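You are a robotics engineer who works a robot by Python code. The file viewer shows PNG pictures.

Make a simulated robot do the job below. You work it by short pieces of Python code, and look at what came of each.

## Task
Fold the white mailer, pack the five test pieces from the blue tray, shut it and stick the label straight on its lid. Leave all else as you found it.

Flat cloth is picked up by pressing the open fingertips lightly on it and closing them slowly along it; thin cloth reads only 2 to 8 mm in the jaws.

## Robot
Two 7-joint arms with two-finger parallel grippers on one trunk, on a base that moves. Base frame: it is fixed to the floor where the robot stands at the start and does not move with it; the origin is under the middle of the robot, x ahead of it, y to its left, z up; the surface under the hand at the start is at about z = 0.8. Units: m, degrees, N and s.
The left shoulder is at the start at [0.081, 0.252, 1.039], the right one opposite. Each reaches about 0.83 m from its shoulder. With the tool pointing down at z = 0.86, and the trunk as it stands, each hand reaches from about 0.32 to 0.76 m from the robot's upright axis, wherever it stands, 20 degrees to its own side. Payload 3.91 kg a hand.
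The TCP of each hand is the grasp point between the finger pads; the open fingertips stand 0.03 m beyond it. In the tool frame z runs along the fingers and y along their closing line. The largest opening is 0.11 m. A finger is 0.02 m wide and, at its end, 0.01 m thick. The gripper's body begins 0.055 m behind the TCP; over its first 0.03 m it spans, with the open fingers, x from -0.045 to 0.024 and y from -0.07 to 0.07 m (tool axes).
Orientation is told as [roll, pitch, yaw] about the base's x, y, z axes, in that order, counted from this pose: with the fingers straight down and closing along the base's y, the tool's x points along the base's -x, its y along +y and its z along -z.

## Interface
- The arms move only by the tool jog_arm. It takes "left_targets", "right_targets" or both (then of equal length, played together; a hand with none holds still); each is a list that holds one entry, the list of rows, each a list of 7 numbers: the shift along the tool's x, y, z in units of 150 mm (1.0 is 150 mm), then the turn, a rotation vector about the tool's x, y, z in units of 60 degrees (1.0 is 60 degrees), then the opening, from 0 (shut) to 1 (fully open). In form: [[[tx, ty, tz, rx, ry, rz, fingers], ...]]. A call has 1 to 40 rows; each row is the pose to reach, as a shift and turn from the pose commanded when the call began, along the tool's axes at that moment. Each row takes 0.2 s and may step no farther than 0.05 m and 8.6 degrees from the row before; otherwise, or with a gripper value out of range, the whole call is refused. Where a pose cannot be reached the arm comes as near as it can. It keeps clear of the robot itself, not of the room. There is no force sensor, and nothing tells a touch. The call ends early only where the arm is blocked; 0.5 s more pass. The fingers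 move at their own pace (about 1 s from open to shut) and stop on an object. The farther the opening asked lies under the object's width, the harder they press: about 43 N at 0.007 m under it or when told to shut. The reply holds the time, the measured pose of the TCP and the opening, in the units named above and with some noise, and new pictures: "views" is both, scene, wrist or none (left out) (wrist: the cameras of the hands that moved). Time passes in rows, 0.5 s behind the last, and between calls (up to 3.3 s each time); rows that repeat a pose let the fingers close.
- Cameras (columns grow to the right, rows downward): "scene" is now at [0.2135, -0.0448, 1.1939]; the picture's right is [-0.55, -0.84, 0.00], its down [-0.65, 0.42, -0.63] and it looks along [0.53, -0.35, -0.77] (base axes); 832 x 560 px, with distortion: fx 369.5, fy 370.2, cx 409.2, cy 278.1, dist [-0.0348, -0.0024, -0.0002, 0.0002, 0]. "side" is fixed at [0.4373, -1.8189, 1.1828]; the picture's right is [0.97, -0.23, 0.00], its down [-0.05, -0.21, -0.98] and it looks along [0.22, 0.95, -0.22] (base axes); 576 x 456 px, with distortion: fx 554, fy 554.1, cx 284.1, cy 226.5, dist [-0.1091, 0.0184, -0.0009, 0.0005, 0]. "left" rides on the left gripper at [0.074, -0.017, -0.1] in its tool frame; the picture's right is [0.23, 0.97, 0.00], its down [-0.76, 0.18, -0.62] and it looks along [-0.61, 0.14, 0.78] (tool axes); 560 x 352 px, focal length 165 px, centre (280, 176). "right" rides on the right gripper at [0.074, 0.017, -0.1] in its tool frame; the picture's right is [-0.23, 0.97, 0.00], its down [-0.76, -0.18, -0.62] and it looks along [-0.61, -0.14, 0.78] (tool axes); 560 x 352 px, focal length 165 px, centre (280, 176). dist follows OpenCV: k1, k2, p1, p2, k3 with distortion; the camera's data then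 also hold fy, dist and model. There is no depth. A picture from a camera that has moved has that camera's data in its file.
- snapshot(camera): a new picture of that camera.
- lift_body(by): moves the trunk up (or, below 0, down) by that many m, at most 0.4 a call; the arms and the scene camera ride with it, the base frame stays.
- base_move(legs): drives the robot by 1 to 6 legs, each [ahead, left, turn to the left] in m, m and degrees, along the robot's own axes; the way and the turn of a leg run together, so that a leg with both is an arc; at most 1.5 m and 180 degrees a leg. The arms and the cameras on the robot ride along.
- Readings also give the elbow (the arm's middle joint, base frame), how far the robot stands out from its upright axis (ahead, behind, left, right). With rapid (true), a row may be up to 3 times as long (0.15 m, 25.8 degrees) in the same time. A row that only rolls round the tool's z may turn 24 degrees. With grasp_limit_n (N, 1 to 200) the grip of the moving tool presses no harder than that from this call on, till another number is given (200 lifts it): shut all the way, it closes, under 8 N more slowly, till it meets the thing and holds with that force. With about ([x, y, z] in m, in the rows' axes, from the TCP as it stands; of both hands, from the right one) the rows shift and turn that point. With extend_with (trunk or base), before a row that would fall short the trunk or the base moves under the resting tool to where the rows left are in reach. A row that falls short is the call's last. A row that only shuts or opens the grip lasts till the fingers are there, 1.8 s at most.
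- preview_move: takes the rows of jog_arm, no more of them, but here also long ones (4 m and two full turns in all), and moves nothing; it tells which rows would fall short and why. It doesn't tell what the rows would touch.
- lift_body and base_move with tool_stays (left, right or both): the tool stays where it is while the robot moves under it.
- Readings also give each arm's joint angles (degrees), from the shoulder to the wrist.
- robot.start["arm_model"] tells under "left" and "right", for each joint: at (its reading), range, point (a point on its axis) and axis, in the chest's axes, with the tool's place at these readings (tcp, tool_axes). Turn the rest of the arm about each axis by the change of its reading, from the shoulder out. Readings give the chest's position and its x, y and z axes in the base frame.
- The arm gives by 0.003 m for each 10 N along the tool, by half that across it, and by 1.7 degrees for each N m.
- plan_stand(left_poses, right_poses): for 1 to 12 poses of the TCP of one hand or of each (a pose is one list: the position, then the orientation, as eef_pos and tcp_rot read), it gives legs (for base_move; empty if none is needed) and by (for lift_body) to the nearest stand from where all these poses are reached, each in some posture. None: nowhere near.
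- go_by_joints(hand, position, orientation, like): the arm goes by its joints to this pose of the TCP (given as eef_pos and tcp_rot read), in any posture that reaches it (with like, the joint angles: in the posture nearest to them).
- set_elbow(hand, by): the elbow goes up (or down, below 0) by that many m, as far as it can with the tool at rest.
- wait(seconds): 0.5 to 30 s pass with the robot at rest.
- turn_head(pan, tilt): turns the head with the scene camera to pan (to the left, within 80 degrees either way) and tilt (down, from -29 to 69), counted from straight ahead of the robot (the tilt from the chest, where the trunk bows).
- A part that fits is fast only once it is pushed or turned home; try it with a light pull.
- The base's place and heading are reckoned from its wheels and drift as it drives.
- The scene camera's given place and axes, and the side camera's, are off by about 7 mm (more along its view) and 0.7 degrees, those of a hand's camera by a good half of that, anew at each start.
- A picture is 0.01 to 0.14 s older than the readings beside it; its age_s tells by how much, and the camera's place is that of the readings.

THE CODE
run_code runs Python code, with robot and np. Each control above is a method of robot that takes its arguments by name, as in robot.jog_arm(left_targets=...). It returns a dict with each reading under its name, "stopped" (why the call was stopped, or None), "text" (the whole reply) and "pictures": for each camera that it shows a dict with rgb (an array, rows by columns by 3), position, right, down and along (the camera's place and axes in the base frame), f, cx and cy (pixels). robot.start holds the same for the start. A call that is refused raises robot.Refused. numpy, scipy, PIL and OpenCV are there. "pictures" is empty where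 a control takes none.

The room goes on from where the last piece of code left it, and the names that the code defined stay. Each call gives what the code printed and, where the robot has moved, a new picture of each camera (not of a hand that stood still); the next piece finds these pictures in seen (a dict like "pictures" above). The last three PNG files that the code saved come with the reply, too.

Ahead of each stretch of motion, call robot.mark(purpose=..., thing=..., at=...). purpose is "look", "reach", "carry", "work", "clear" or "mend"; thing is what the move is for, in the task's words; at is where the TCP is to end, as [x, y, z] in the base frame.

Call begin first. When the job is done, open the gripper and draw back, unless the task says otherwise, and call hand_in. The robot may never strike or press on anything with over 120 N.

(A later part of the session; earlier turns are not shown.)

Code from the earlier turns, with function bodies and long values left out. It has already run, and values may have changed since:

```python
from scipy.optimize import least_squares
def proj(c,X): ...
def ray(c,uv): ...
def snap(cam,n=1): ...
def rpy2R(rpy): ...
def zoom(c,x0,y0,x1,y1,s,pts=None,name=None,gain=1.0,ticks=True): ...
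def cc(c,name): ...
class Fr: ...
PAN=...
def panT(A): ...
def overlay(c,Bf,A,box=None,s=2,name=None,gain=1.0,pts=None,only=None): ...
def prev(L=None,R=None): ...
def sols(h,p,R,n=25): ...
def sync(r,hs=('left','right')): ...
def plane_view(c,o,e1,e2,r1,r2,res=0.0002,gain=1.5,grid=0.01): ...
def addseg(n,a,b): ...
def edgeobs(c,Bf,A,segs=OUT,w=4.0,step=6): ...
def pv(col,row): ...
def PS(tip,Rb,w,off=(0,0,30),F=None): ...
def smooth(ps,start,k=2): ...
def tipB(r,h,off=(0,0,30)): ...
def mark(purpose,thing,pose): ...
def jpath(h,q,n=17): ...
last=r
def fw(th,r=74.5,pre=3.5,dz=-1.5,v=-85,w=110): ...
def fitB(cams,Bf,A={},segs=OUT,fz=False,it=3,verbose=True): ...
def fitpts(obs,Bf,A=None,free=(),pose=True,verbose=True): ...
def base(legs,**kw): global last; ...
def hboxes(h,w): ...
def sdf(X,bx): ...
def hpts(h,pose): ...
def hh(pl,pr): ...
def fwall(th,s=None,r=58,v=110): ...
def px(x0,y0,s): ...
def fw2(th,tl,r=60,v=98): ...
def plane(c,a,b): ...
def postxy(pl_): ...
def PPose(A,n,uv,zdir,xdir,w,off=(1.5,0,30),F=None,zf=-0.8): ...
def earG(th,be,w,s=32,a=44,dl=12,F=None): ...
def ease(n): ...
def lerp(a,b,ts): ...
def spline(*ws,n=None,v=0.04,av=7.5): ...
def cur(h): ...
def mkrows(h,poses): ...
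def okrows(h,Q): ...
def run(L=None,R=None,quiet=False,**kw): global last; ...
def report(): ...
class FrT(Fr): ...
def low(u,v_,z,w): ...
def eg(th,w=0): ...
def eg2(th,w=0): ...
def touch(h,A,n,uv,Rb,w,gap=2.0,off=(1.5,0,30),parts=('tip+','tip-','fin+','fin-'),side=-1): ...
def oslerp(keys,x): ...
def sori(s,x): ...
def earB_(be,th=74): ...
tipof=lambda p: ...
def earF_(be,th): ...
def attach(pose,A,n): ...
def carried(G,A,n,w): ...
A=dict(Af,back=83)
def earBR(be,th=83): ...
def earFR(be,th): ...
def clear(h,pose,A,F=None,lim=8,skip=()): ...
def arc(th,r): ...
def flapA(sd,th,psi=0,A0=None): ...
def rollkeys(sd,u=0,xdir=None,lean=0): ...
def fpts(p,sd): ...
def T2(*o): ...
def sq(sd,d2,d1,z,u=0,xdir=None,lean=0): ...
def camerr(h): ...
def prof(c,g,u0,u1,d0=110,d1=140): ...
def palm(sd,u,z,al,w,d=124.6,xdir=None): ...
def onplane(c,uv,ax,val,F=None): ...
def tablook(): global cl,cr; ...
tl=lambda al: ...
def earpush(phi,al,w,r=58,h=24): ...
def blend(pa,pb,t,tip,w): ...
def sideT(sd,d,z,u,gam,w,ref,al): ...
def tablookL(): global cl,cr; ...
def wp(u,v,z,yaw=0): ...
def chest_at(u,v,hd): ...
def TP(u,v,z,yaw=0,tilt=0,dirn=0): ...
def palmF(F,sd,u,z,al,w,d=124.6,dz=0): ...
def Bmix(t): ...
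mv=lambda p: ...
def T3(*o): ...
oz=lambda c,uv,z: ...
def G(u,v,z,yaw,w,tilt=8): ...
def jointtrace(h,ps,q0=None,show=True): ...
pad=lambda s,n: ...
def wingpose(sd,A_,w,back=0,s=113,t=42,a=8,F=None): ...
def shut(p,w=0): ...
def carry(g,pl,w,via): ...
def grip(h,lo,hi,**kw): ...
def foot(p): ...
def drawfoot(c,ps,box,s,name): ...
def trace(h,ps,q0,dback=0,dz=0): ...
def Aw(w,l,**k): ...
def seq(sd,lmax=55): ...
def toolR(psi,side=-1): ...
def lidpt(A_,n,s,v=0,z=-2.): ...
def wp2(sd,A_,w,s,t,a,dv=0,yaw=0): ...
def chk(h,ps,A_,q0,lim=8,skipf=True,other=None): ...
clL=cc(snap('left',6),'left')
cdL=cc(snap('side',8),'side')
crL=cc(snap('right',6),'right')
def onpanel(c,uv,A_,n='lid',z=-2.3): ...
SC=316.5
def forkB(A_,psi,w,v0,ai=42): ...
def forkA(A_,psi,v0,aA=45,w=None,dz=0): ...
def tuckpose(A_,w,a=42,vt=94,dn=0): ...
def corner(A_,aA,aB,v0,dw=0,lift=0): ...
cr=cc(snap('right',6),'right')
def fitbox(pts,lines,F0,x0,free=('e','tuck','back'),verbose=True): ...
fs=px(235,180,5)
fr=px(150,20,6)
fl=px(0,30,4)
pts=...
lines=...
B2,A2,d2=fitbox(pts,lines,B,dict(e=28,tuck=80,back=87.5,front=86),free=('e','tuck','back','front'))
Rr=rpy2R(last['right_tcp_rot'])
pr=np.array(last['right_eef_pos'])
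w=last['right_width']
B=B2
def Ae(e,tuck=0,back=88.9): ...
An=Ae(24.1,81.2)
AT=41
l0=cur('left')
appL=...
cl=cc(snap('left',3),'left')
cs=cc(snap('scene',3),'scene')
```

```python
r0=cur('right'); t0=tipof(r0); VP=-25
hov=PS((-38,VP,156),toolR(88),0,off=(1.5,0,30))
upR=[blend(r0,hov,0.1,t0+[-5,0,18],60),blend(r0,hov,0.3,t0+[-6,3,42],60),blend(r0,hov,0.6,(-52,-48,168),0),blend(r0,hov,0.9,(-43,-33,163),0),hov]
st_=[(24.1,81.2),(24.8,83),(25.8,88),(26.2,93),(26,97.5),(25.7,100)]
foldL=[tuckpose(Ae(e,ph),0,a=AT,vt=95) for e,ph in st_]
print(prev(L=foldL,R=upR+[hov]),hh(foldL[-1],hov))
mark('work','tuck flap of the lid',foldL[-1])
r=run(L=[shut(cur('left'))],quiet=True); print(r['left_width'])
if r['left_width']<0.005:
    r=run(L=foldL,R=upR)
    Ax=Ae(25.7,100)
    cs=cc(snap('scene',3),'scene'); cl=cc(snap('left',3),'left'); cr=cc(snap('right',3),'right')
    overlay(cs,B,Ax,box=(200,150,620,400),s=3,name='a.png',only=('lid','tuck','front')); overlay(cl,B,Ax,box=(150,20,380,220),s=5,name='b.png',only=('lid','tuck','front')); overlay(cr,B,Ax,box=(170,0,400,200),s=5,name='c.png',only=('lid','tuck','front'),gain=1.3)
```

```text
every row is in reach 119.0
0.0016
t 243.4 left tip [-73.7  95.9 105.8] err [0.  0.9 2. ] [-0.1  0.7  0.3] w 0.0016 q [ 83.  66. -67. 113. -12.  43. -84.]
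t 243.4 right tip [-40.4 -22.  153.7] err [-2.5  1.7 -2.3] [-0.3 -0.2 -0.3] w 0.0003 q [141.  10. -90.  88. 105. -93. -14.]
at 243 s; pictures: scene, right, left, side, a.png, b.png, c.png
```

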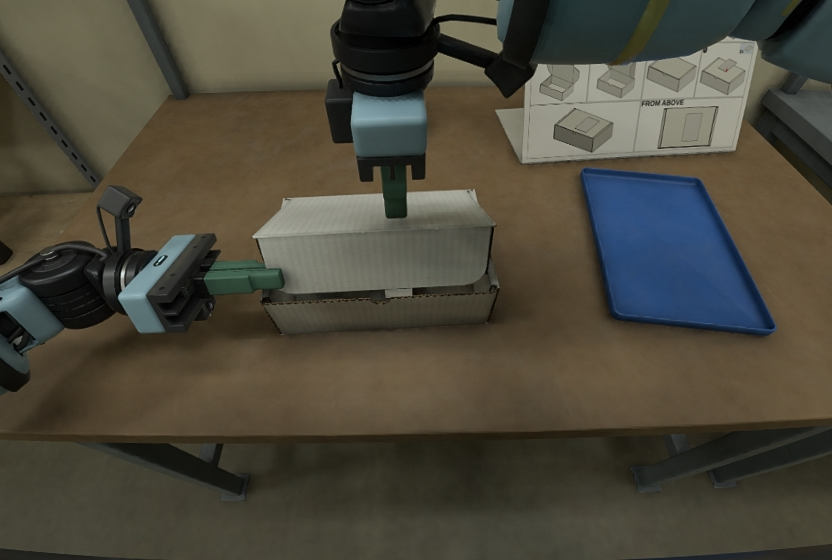

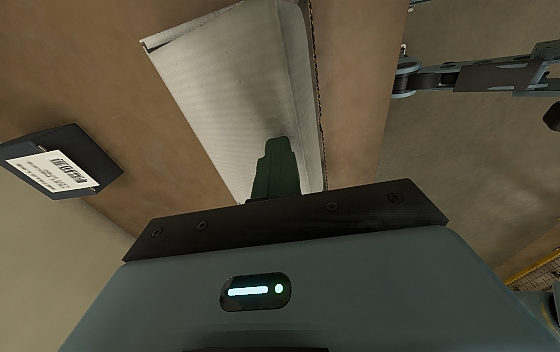

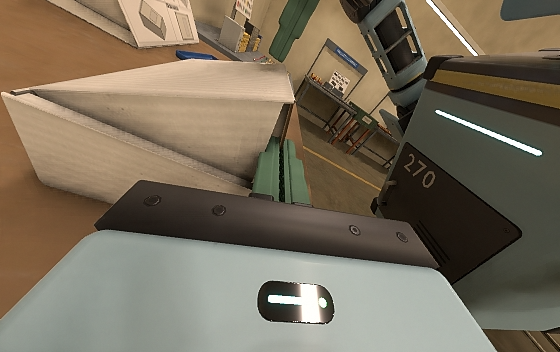

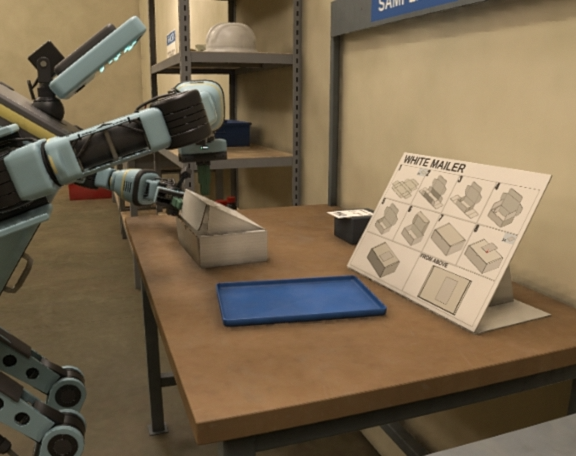

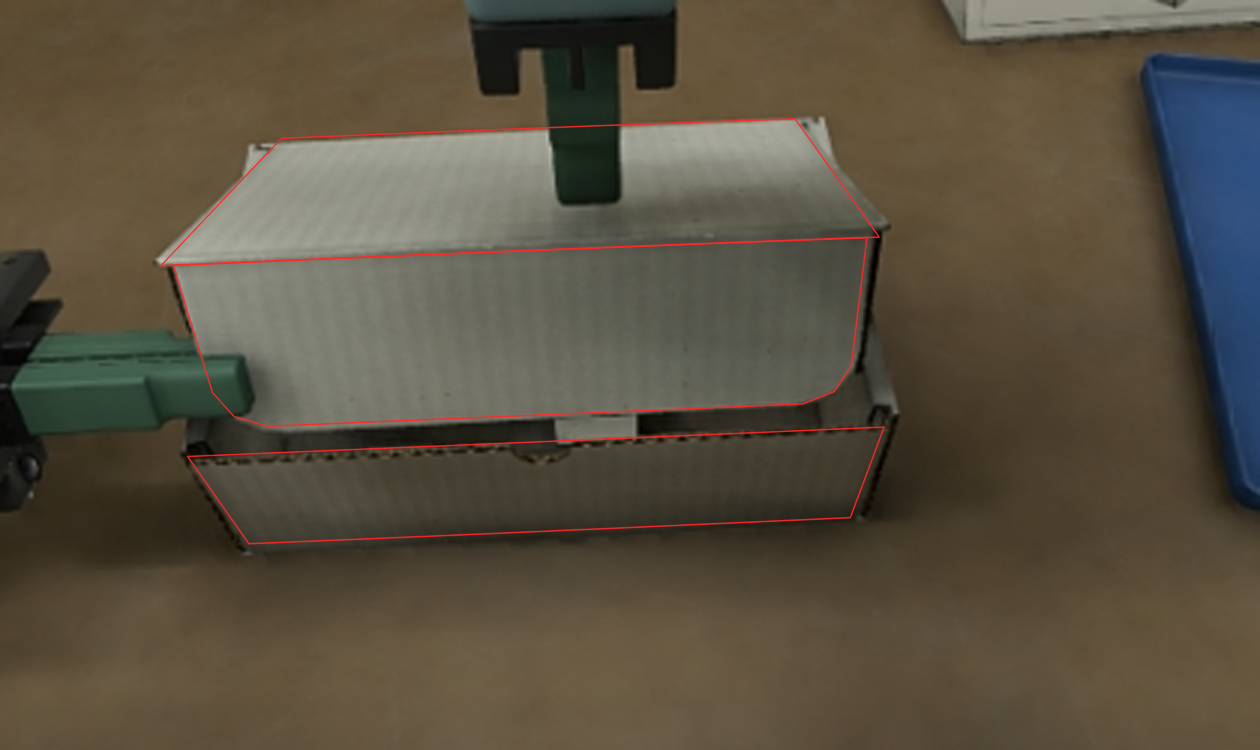

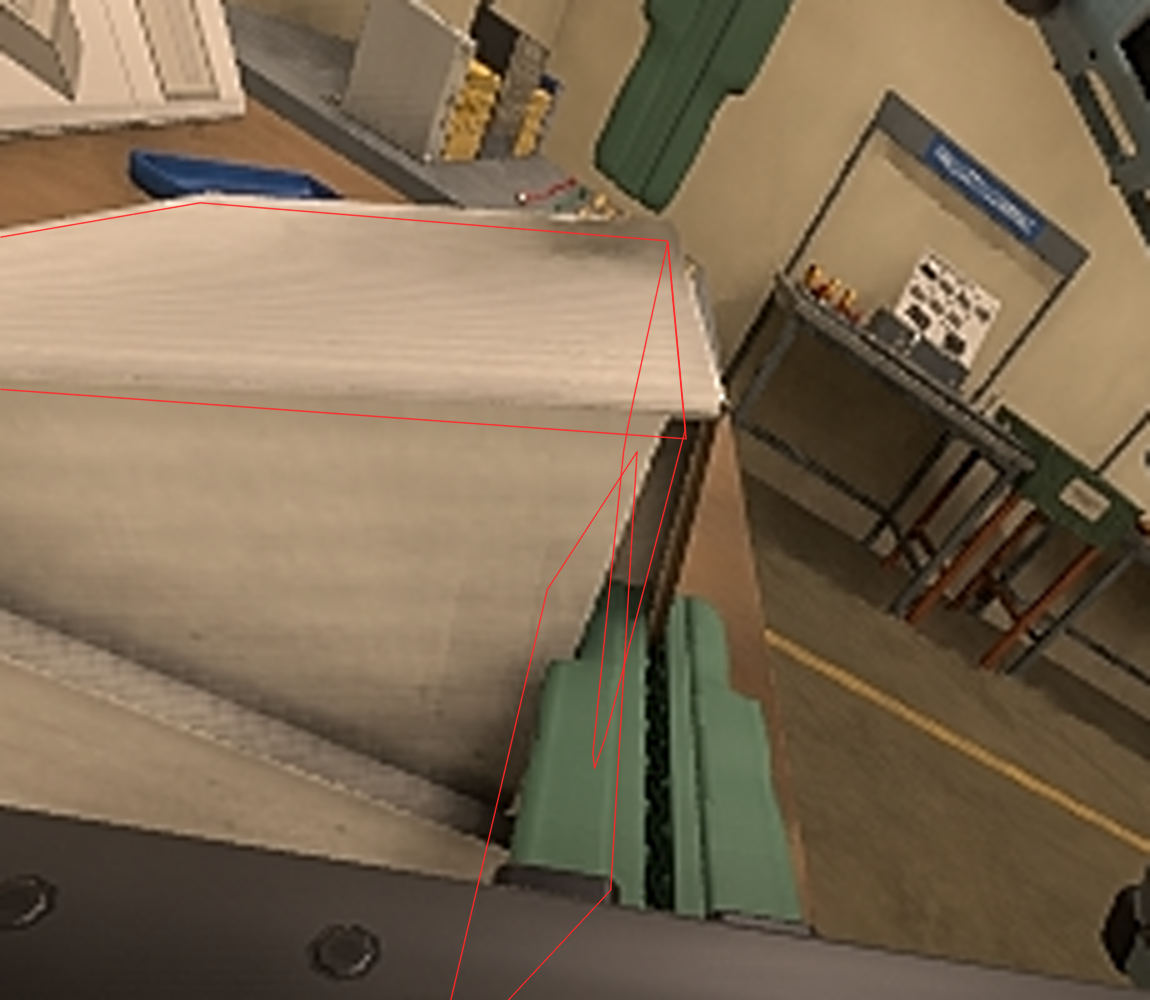

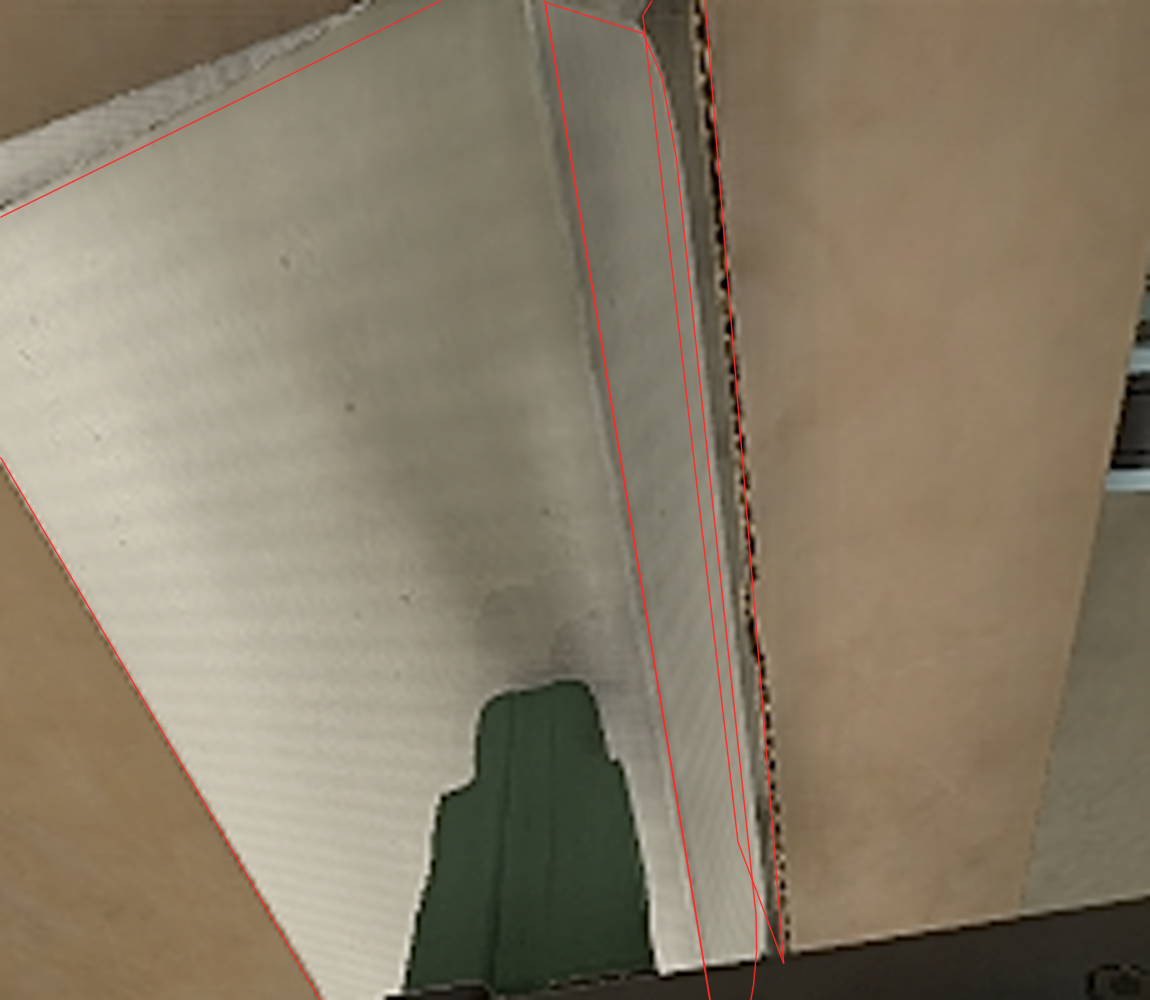

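```python
st_=[(24.5,100),(22.8,100),(21.2,100),(20.4,99),(20.4,95.3)]
lowL=[tuckpose(Ae(e,ph),0,a=AT,vt=95) for e,ph in st_]
def presser(e,s=140,v=VP,dz=0,psi=88):
    Rb=toolR(psi); P=lidpt(Ae(e),'lid',156.5+s,v,-2.3); return PS(P-10*Rb[:,1]+[0,0,dz],Rb,0,off=(1.5,0,30))
dnR=[presser(20.6,dz=d) for d in (22,15,9,4,0.5)]
print([tipof(p).round(1) for p in dnR],clear('left',shut(lowL[-2],2),Ae(20.4,99),lim=6,skip=('tuck',)))
mark('work','tuck flap of the lid',lowL[-1])
r=run(L=lowL,R=dnR)
Ax=Ae(20.6,95.3)
cs=cc(snap('scene',3),'scene'); cl=cc(snap('left',3),'left'); cr=cc(snap('right',3),'right')
zoom(cs,235,180,525,345,5,name='a.png',gain=1.2); overlay(cl,B,Ax,box=(150,20,380,220),s=5,name='b.png',only=('lid','tuck','front')); zoom(cr,170,0,400,200,5,name='c.png',gain=1.3)
```

```text
[array([-37.3, -23.5, 148.7]), array([-37.3, -23.5, 141.7]), array([-37.3, -23.5, 135.7]), array([-37.3, -23.5, 130.7]), array([-37.3, -23.5, 127.2])] {'eFL/fin-': 5.4, 'wL/tip-': 3.5, 'wL/fin-': 5.8, 'oL/tip+': 5.9, 'oL/fin+': 4.8, 'oL/tip-': 4.3, 'oL/fin-': 1.6, 'sL/tip+': 4.7, 'sL/fin+': 4.7, 'sL/tip-': 2.3, 'sL/fin-': 1.6, 'iL/tip+': 4.7, 'iL/fin+': 5.1, 'iL/tip-': 2.3, 'iL/fin-': 2.5}
t 244.8 left tip [-80.4  97.2  89.5] err [-1.4  2.2 -0.6] [-0.1  0.3  0.3] w 0.0016 q [ 80.  66. -67. 112. -12.  43. -88.]
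t 244.8 right tip [-36.9 -24.2 127.5] err [ 0.2 -0.5  0.2] [-0.3 -0.3 -0.3] w 0.0003 q [138.  10. -92.  89. 103. -90. -13.]
at 245 s; pictures: scene, right, left, side, a.png, b.png, c.png
```

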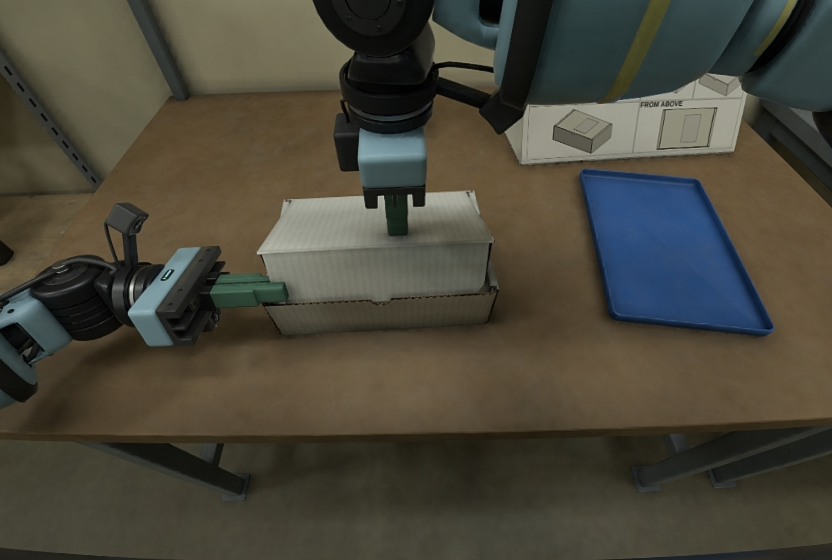

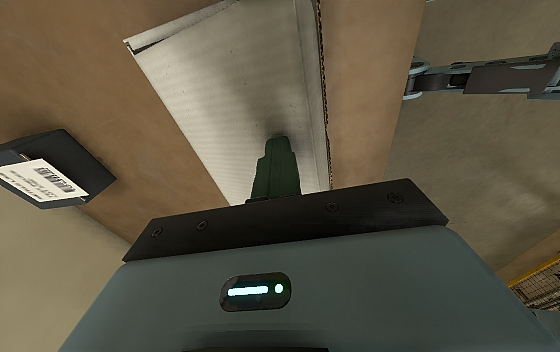

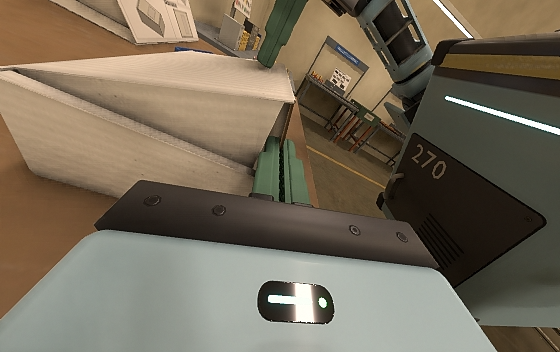

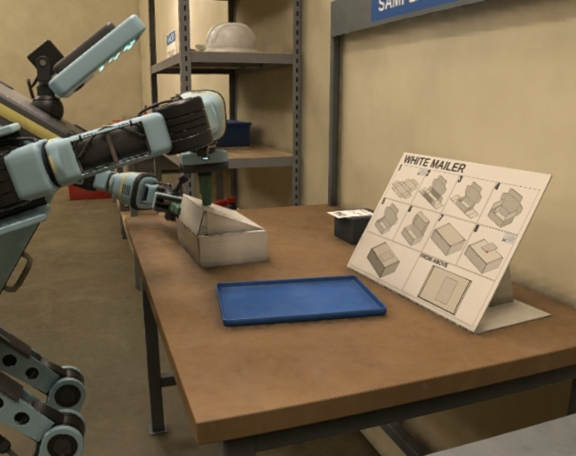

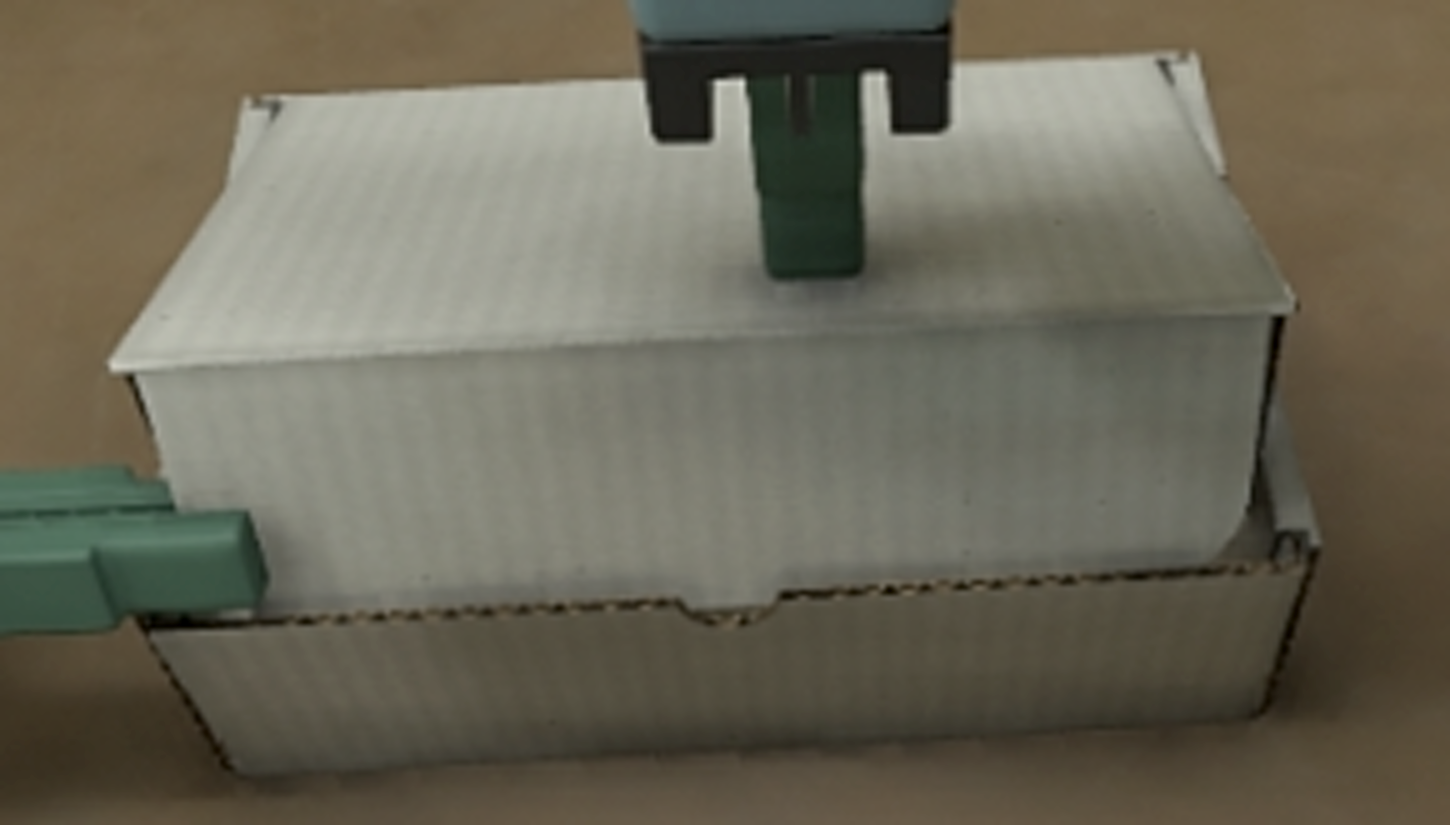

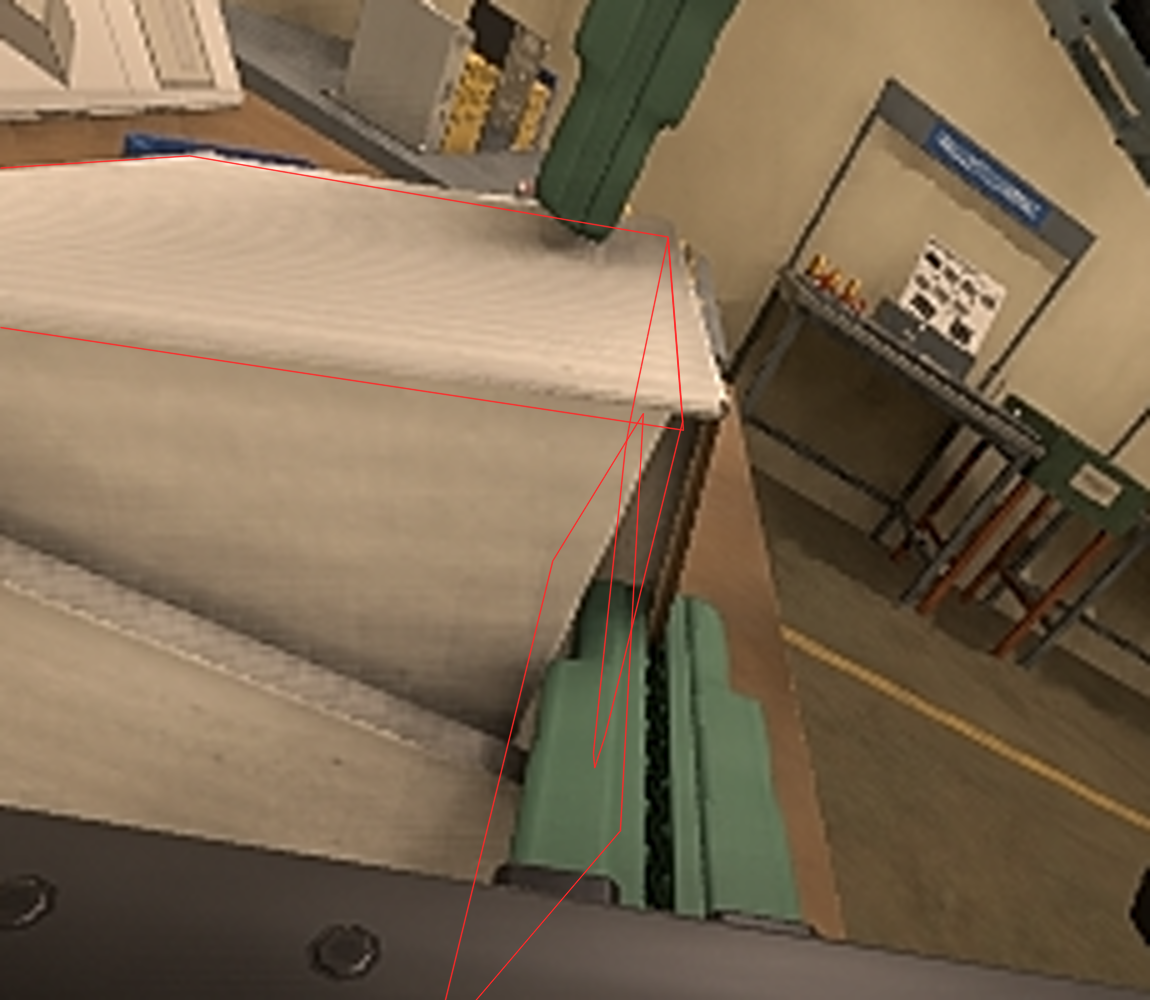

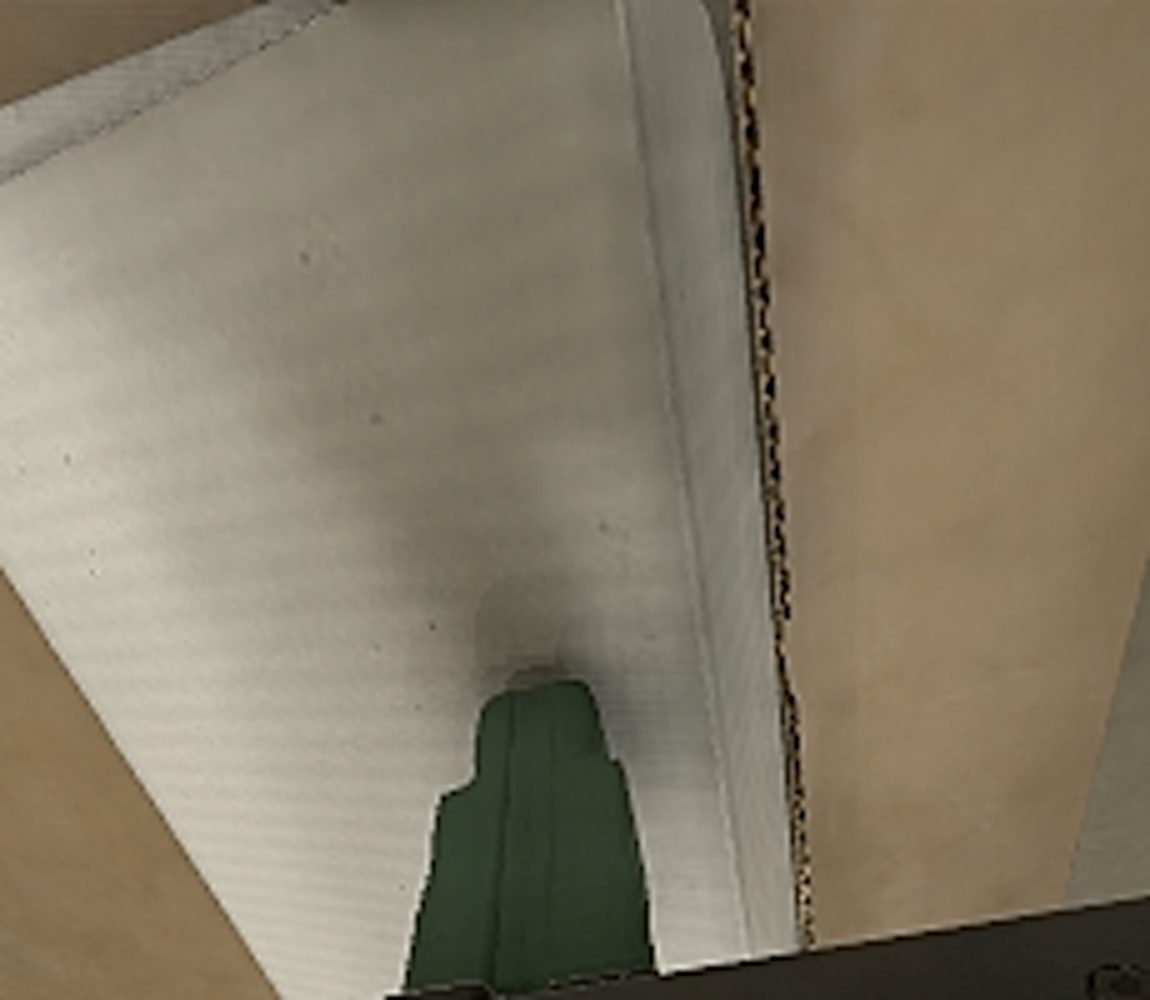

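```python
def up(p,dz): return (p[0]+[0,0,dz/1000],p[1],p[2])
Ap=Ae(20.4,95.3)
o1=up(tuckpose(Ap,11,a=AT,vt=95,dn=1.0),1.5)
mark('clear','tuck flap of the lid',up(tuckpose(Ap,11,a=AT,vt=150,dn=1.0),4))
r=run(L=[o1],R=[presser(19.8)])
cs=cc(snap('scene',3),'scene'); cl=cc(snap('left',4),'left')
zoom(cs,235,180,525,345,5,name='a.png',gain=1.2); zoom(cl,220,80,340,210,8,name='b.png',gain=1.3)
```

```text
t 245.5 left tip [-81.5  94.8  91.7] err [-1.4 -0.2 -0.2] [-0.2  0.4  0.1] w 0.011 q [ 80.  66. -67. 113. -12.  43. -88.]
t 245.5 right tip [-39.  -22.9 126.1] err [-1.2  0.8  1.2] [-0.3 -0.4 -0.1] w 0.0003 q [138.  10. -92.  89. 103. -90. -13.]
at 246 s; pictures: scene, left, side, a.png, b.png
```

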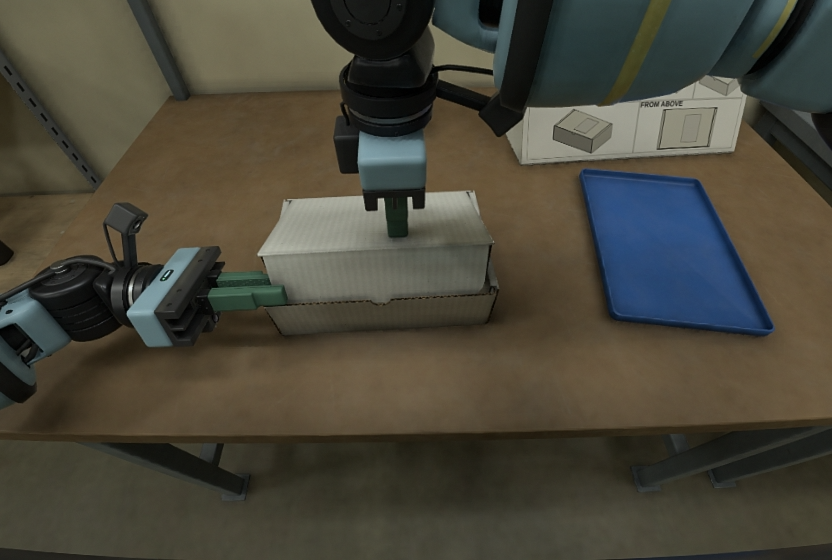

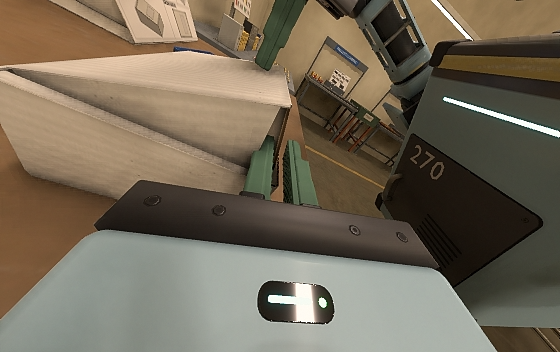

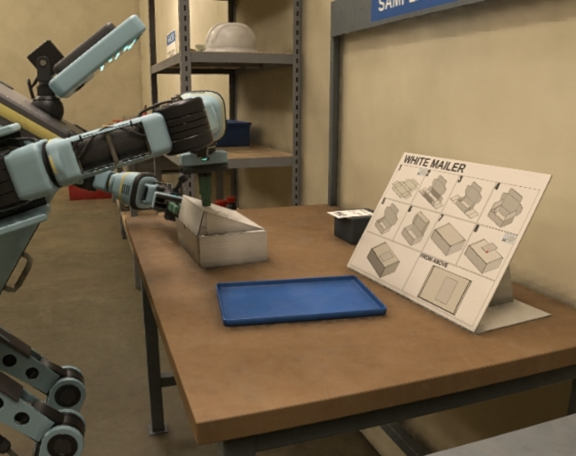

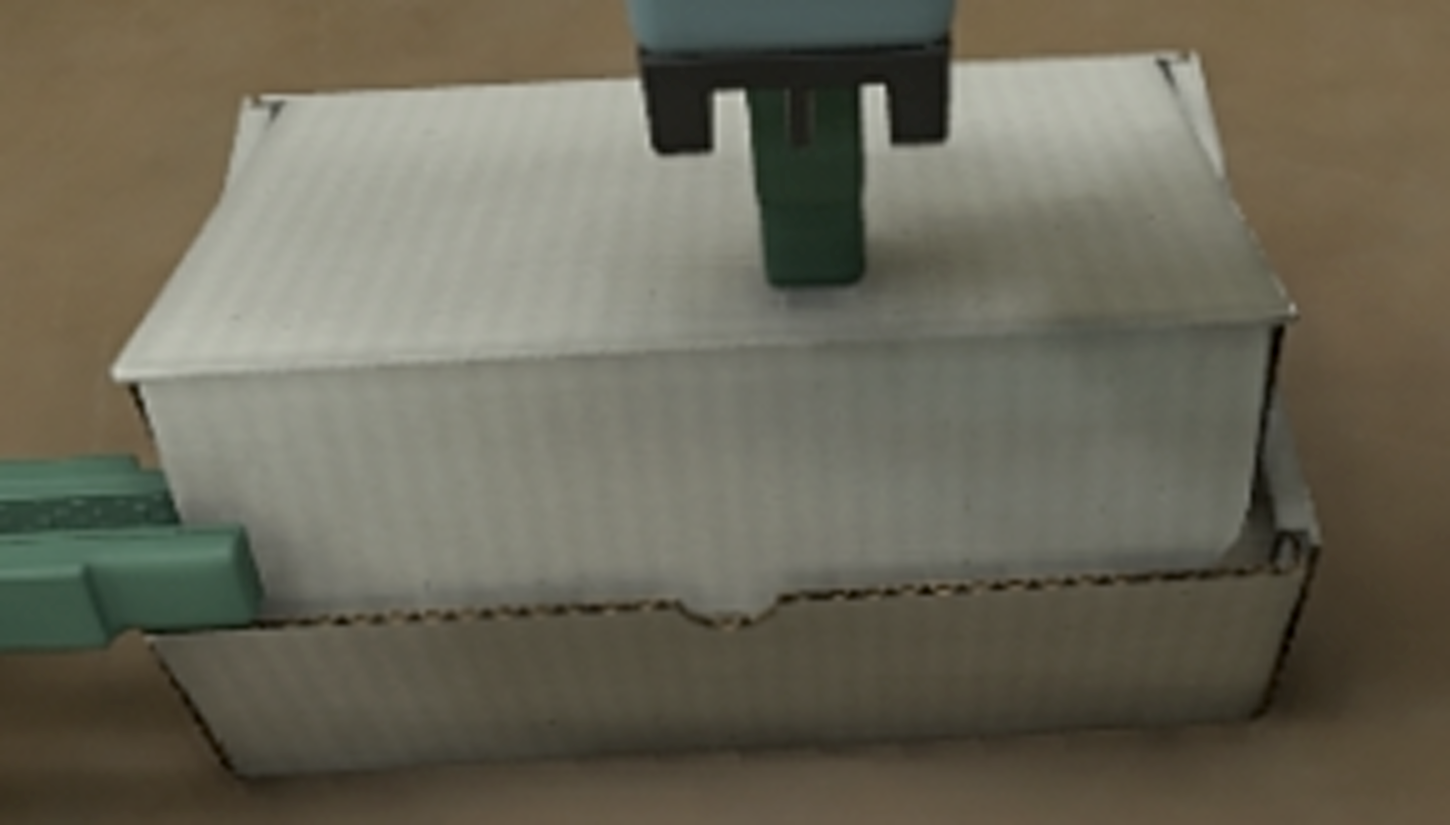

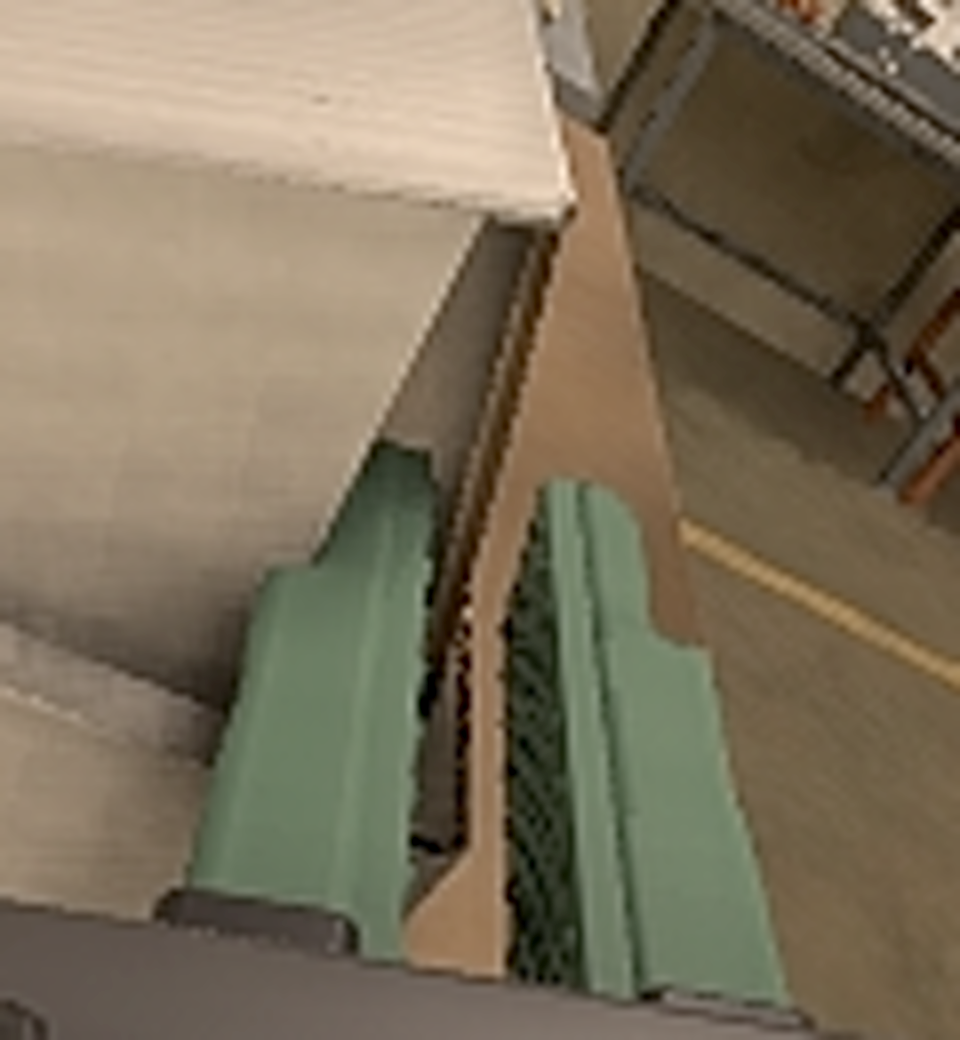

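```python
oL=[up(tuckpose(Ap,11,a=AT,vt=v_,dn=1.0),dz) for v_,dz in ((104,1.5),(122,2),(142,5),(160,10))]
r=run(L=oL,quiet=True)
cs1=cc(snap('scene',2),'scene')
d_=np.abs(cs1['rgb'][290:340,400:510].astype(float)-cs['rgb'][290:340,400:510]).mean(); print('change at front wall',d_)
if d_<7:
    dnR=[presser(e) for e in (18,15,11.5,8,5,2.5,0.5,-1)]
    mark('work','lid of the mailer',dnR[-1])
    r=run(R=dnR)
cs=cc(snap('scene',4),'scene'); cl=cc(snap('left',4),'left'); cd=cc(snap('side',4),'side')
zoom(cs,235,180,525,345,5,name='a.png',gain=1.2); zoom(cl,0,30,330,230,4,name='b.png'); zoom(cd,160,180,290,280,8,name='c.png')
```

```text
change at front wall 0.9189090909090909
t 248.7 left tip [-79.6 161.  100.5] err [0.4 1.  0.1] [-0.2  0.4  0.2] w 0.011 q [ 80.  74. -66. 109.  -7.  54. -91.]
t 248.7 right tip [-47.8 -23.4  74.7] err [-0.8  0.2 -0.5] [-0.1 -0.3 -0.2] w 0.0003 q [135.  11. -96.  94.  99. -85. -10.]
at 249 s; pictures: scene, right, left, side, a.png, b.png, c.png
```

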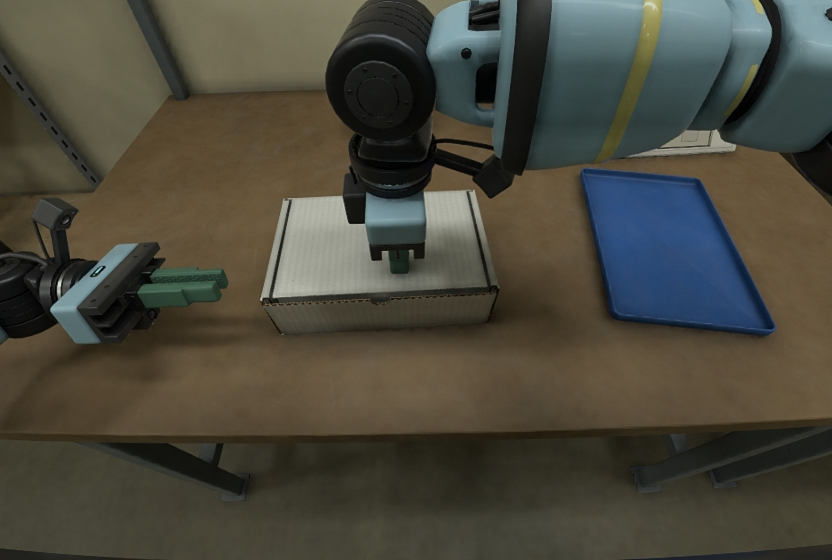

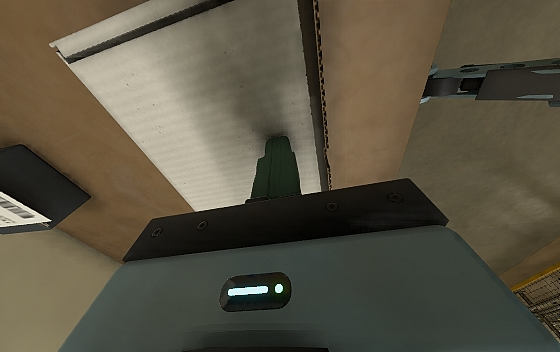

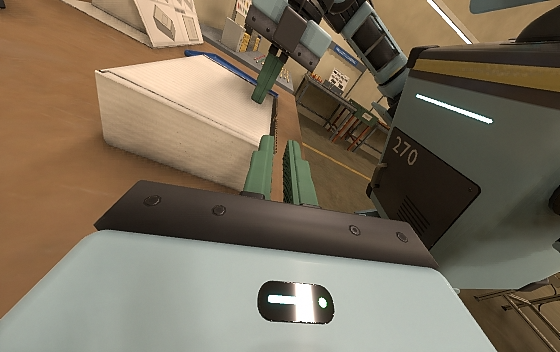

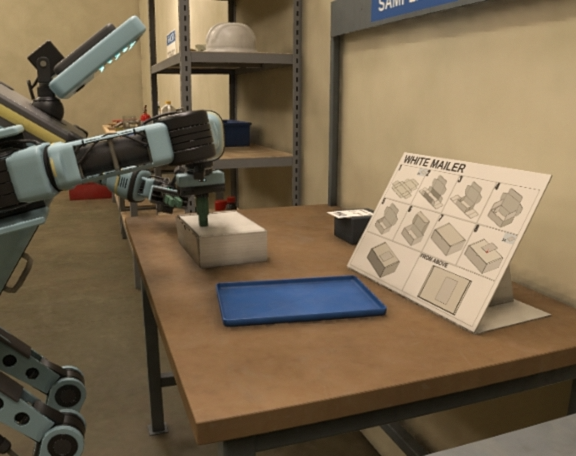

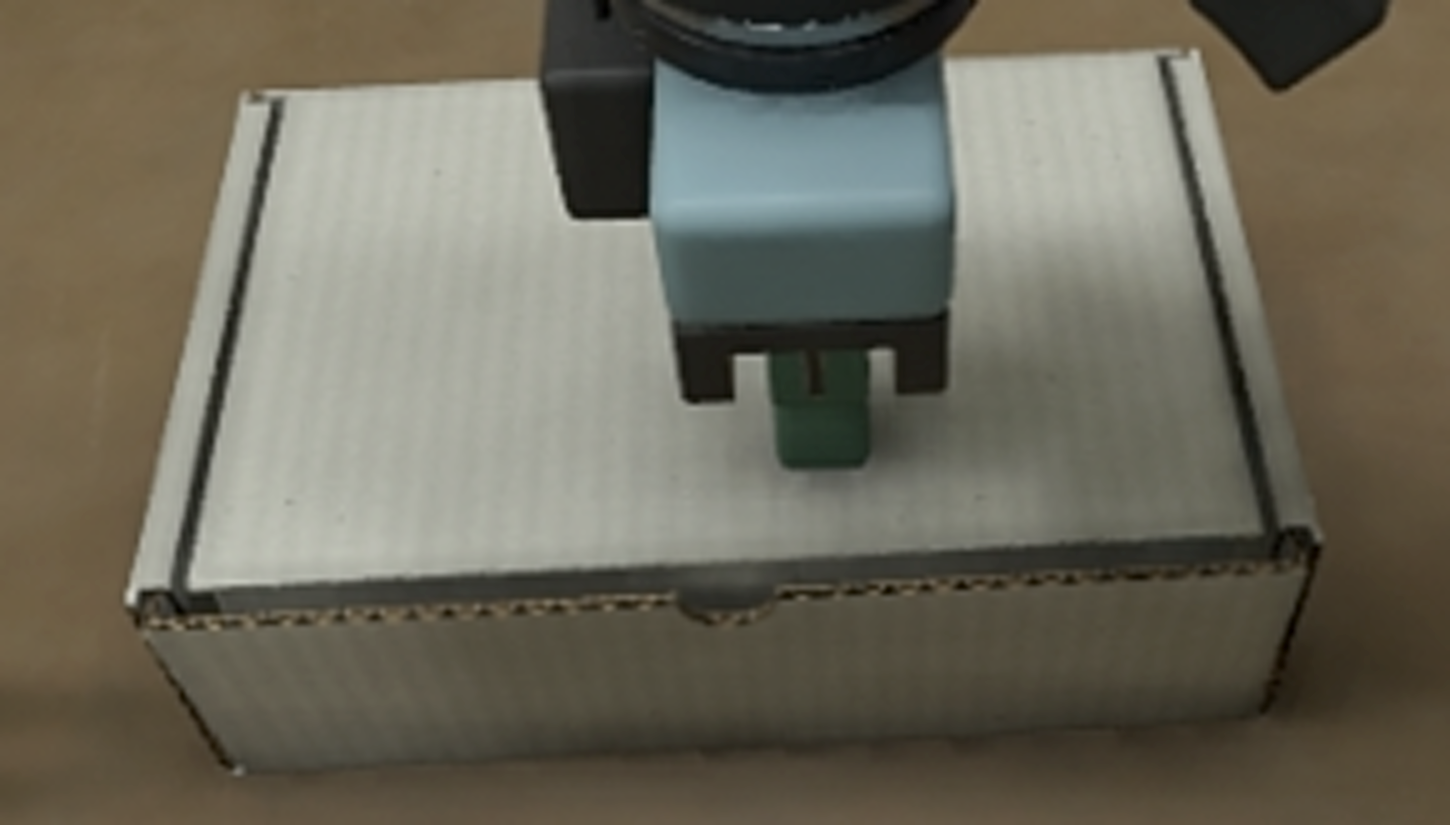

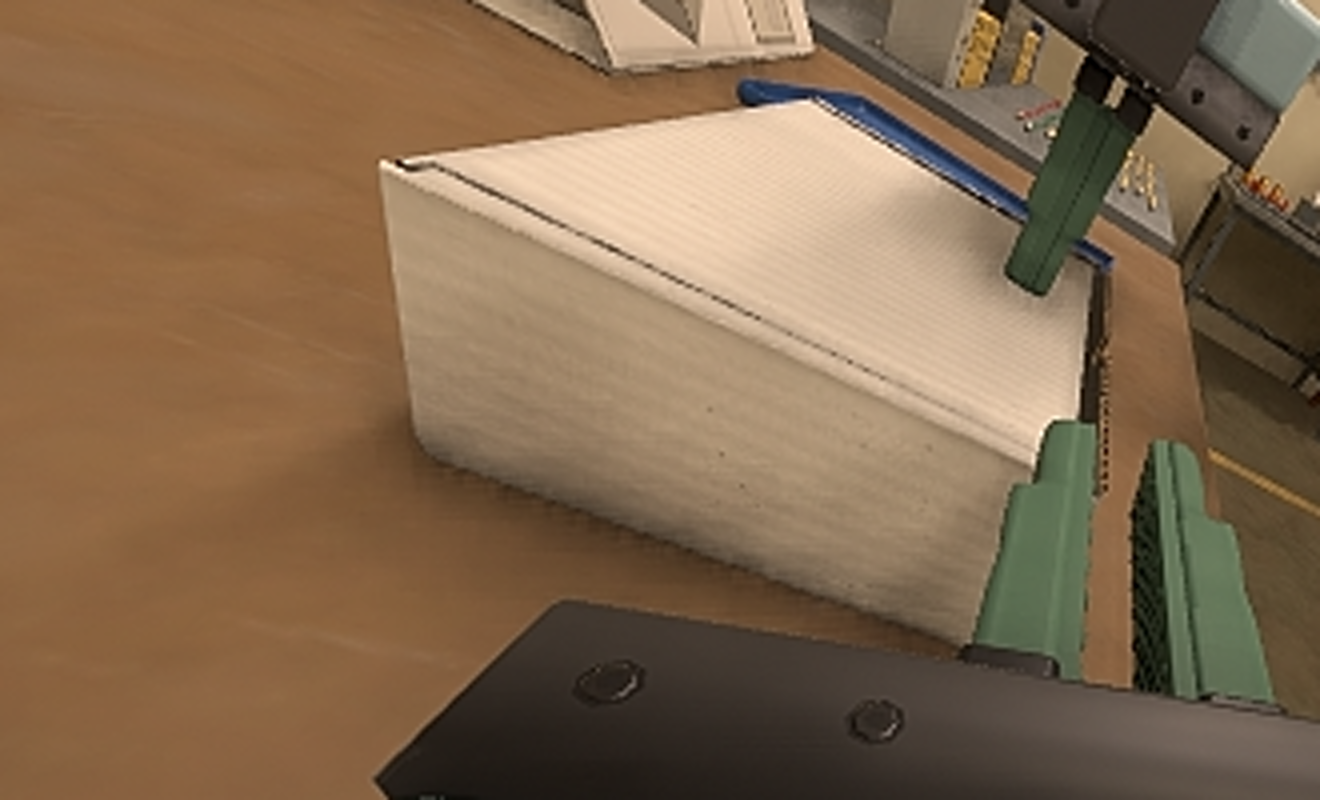

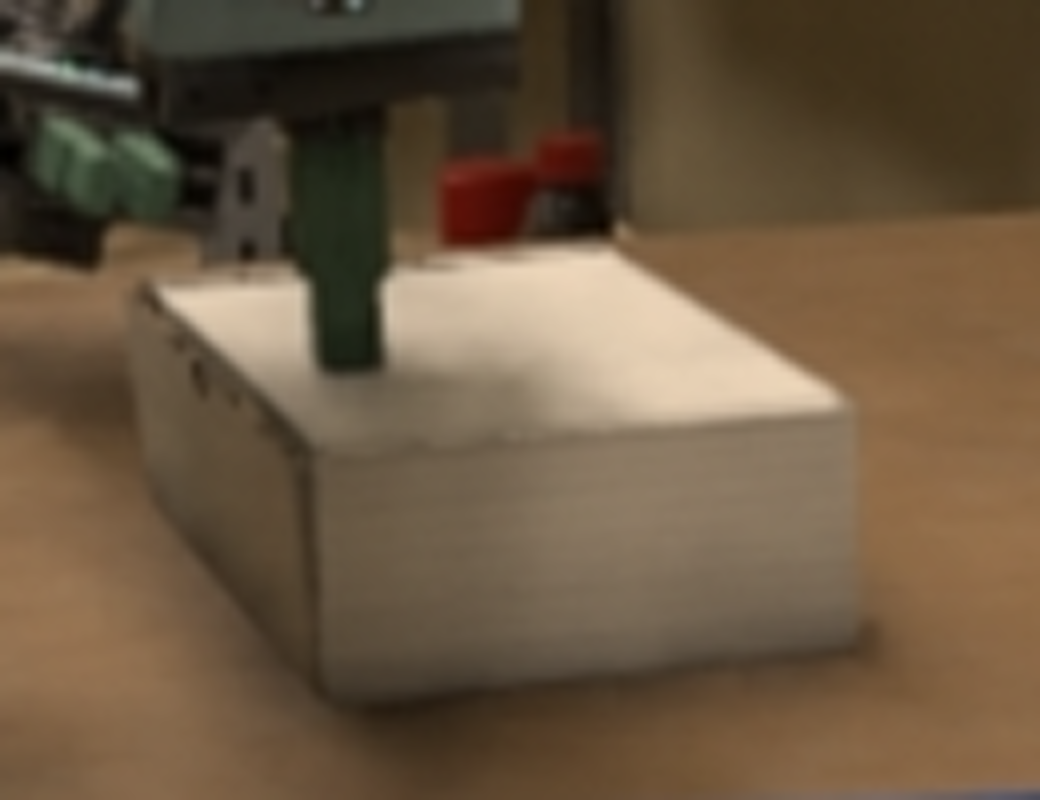

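```python
zoom(cdL,315,195,385,235,16,name='a.png',gain=1.0)
zoom(crL,95,120,185,185,12,name='b.png')
zoom(clL,310,0,380,40,14,name='c.png')
```

```text
at 249 s; pictures: a.png, b.png, c.png
```

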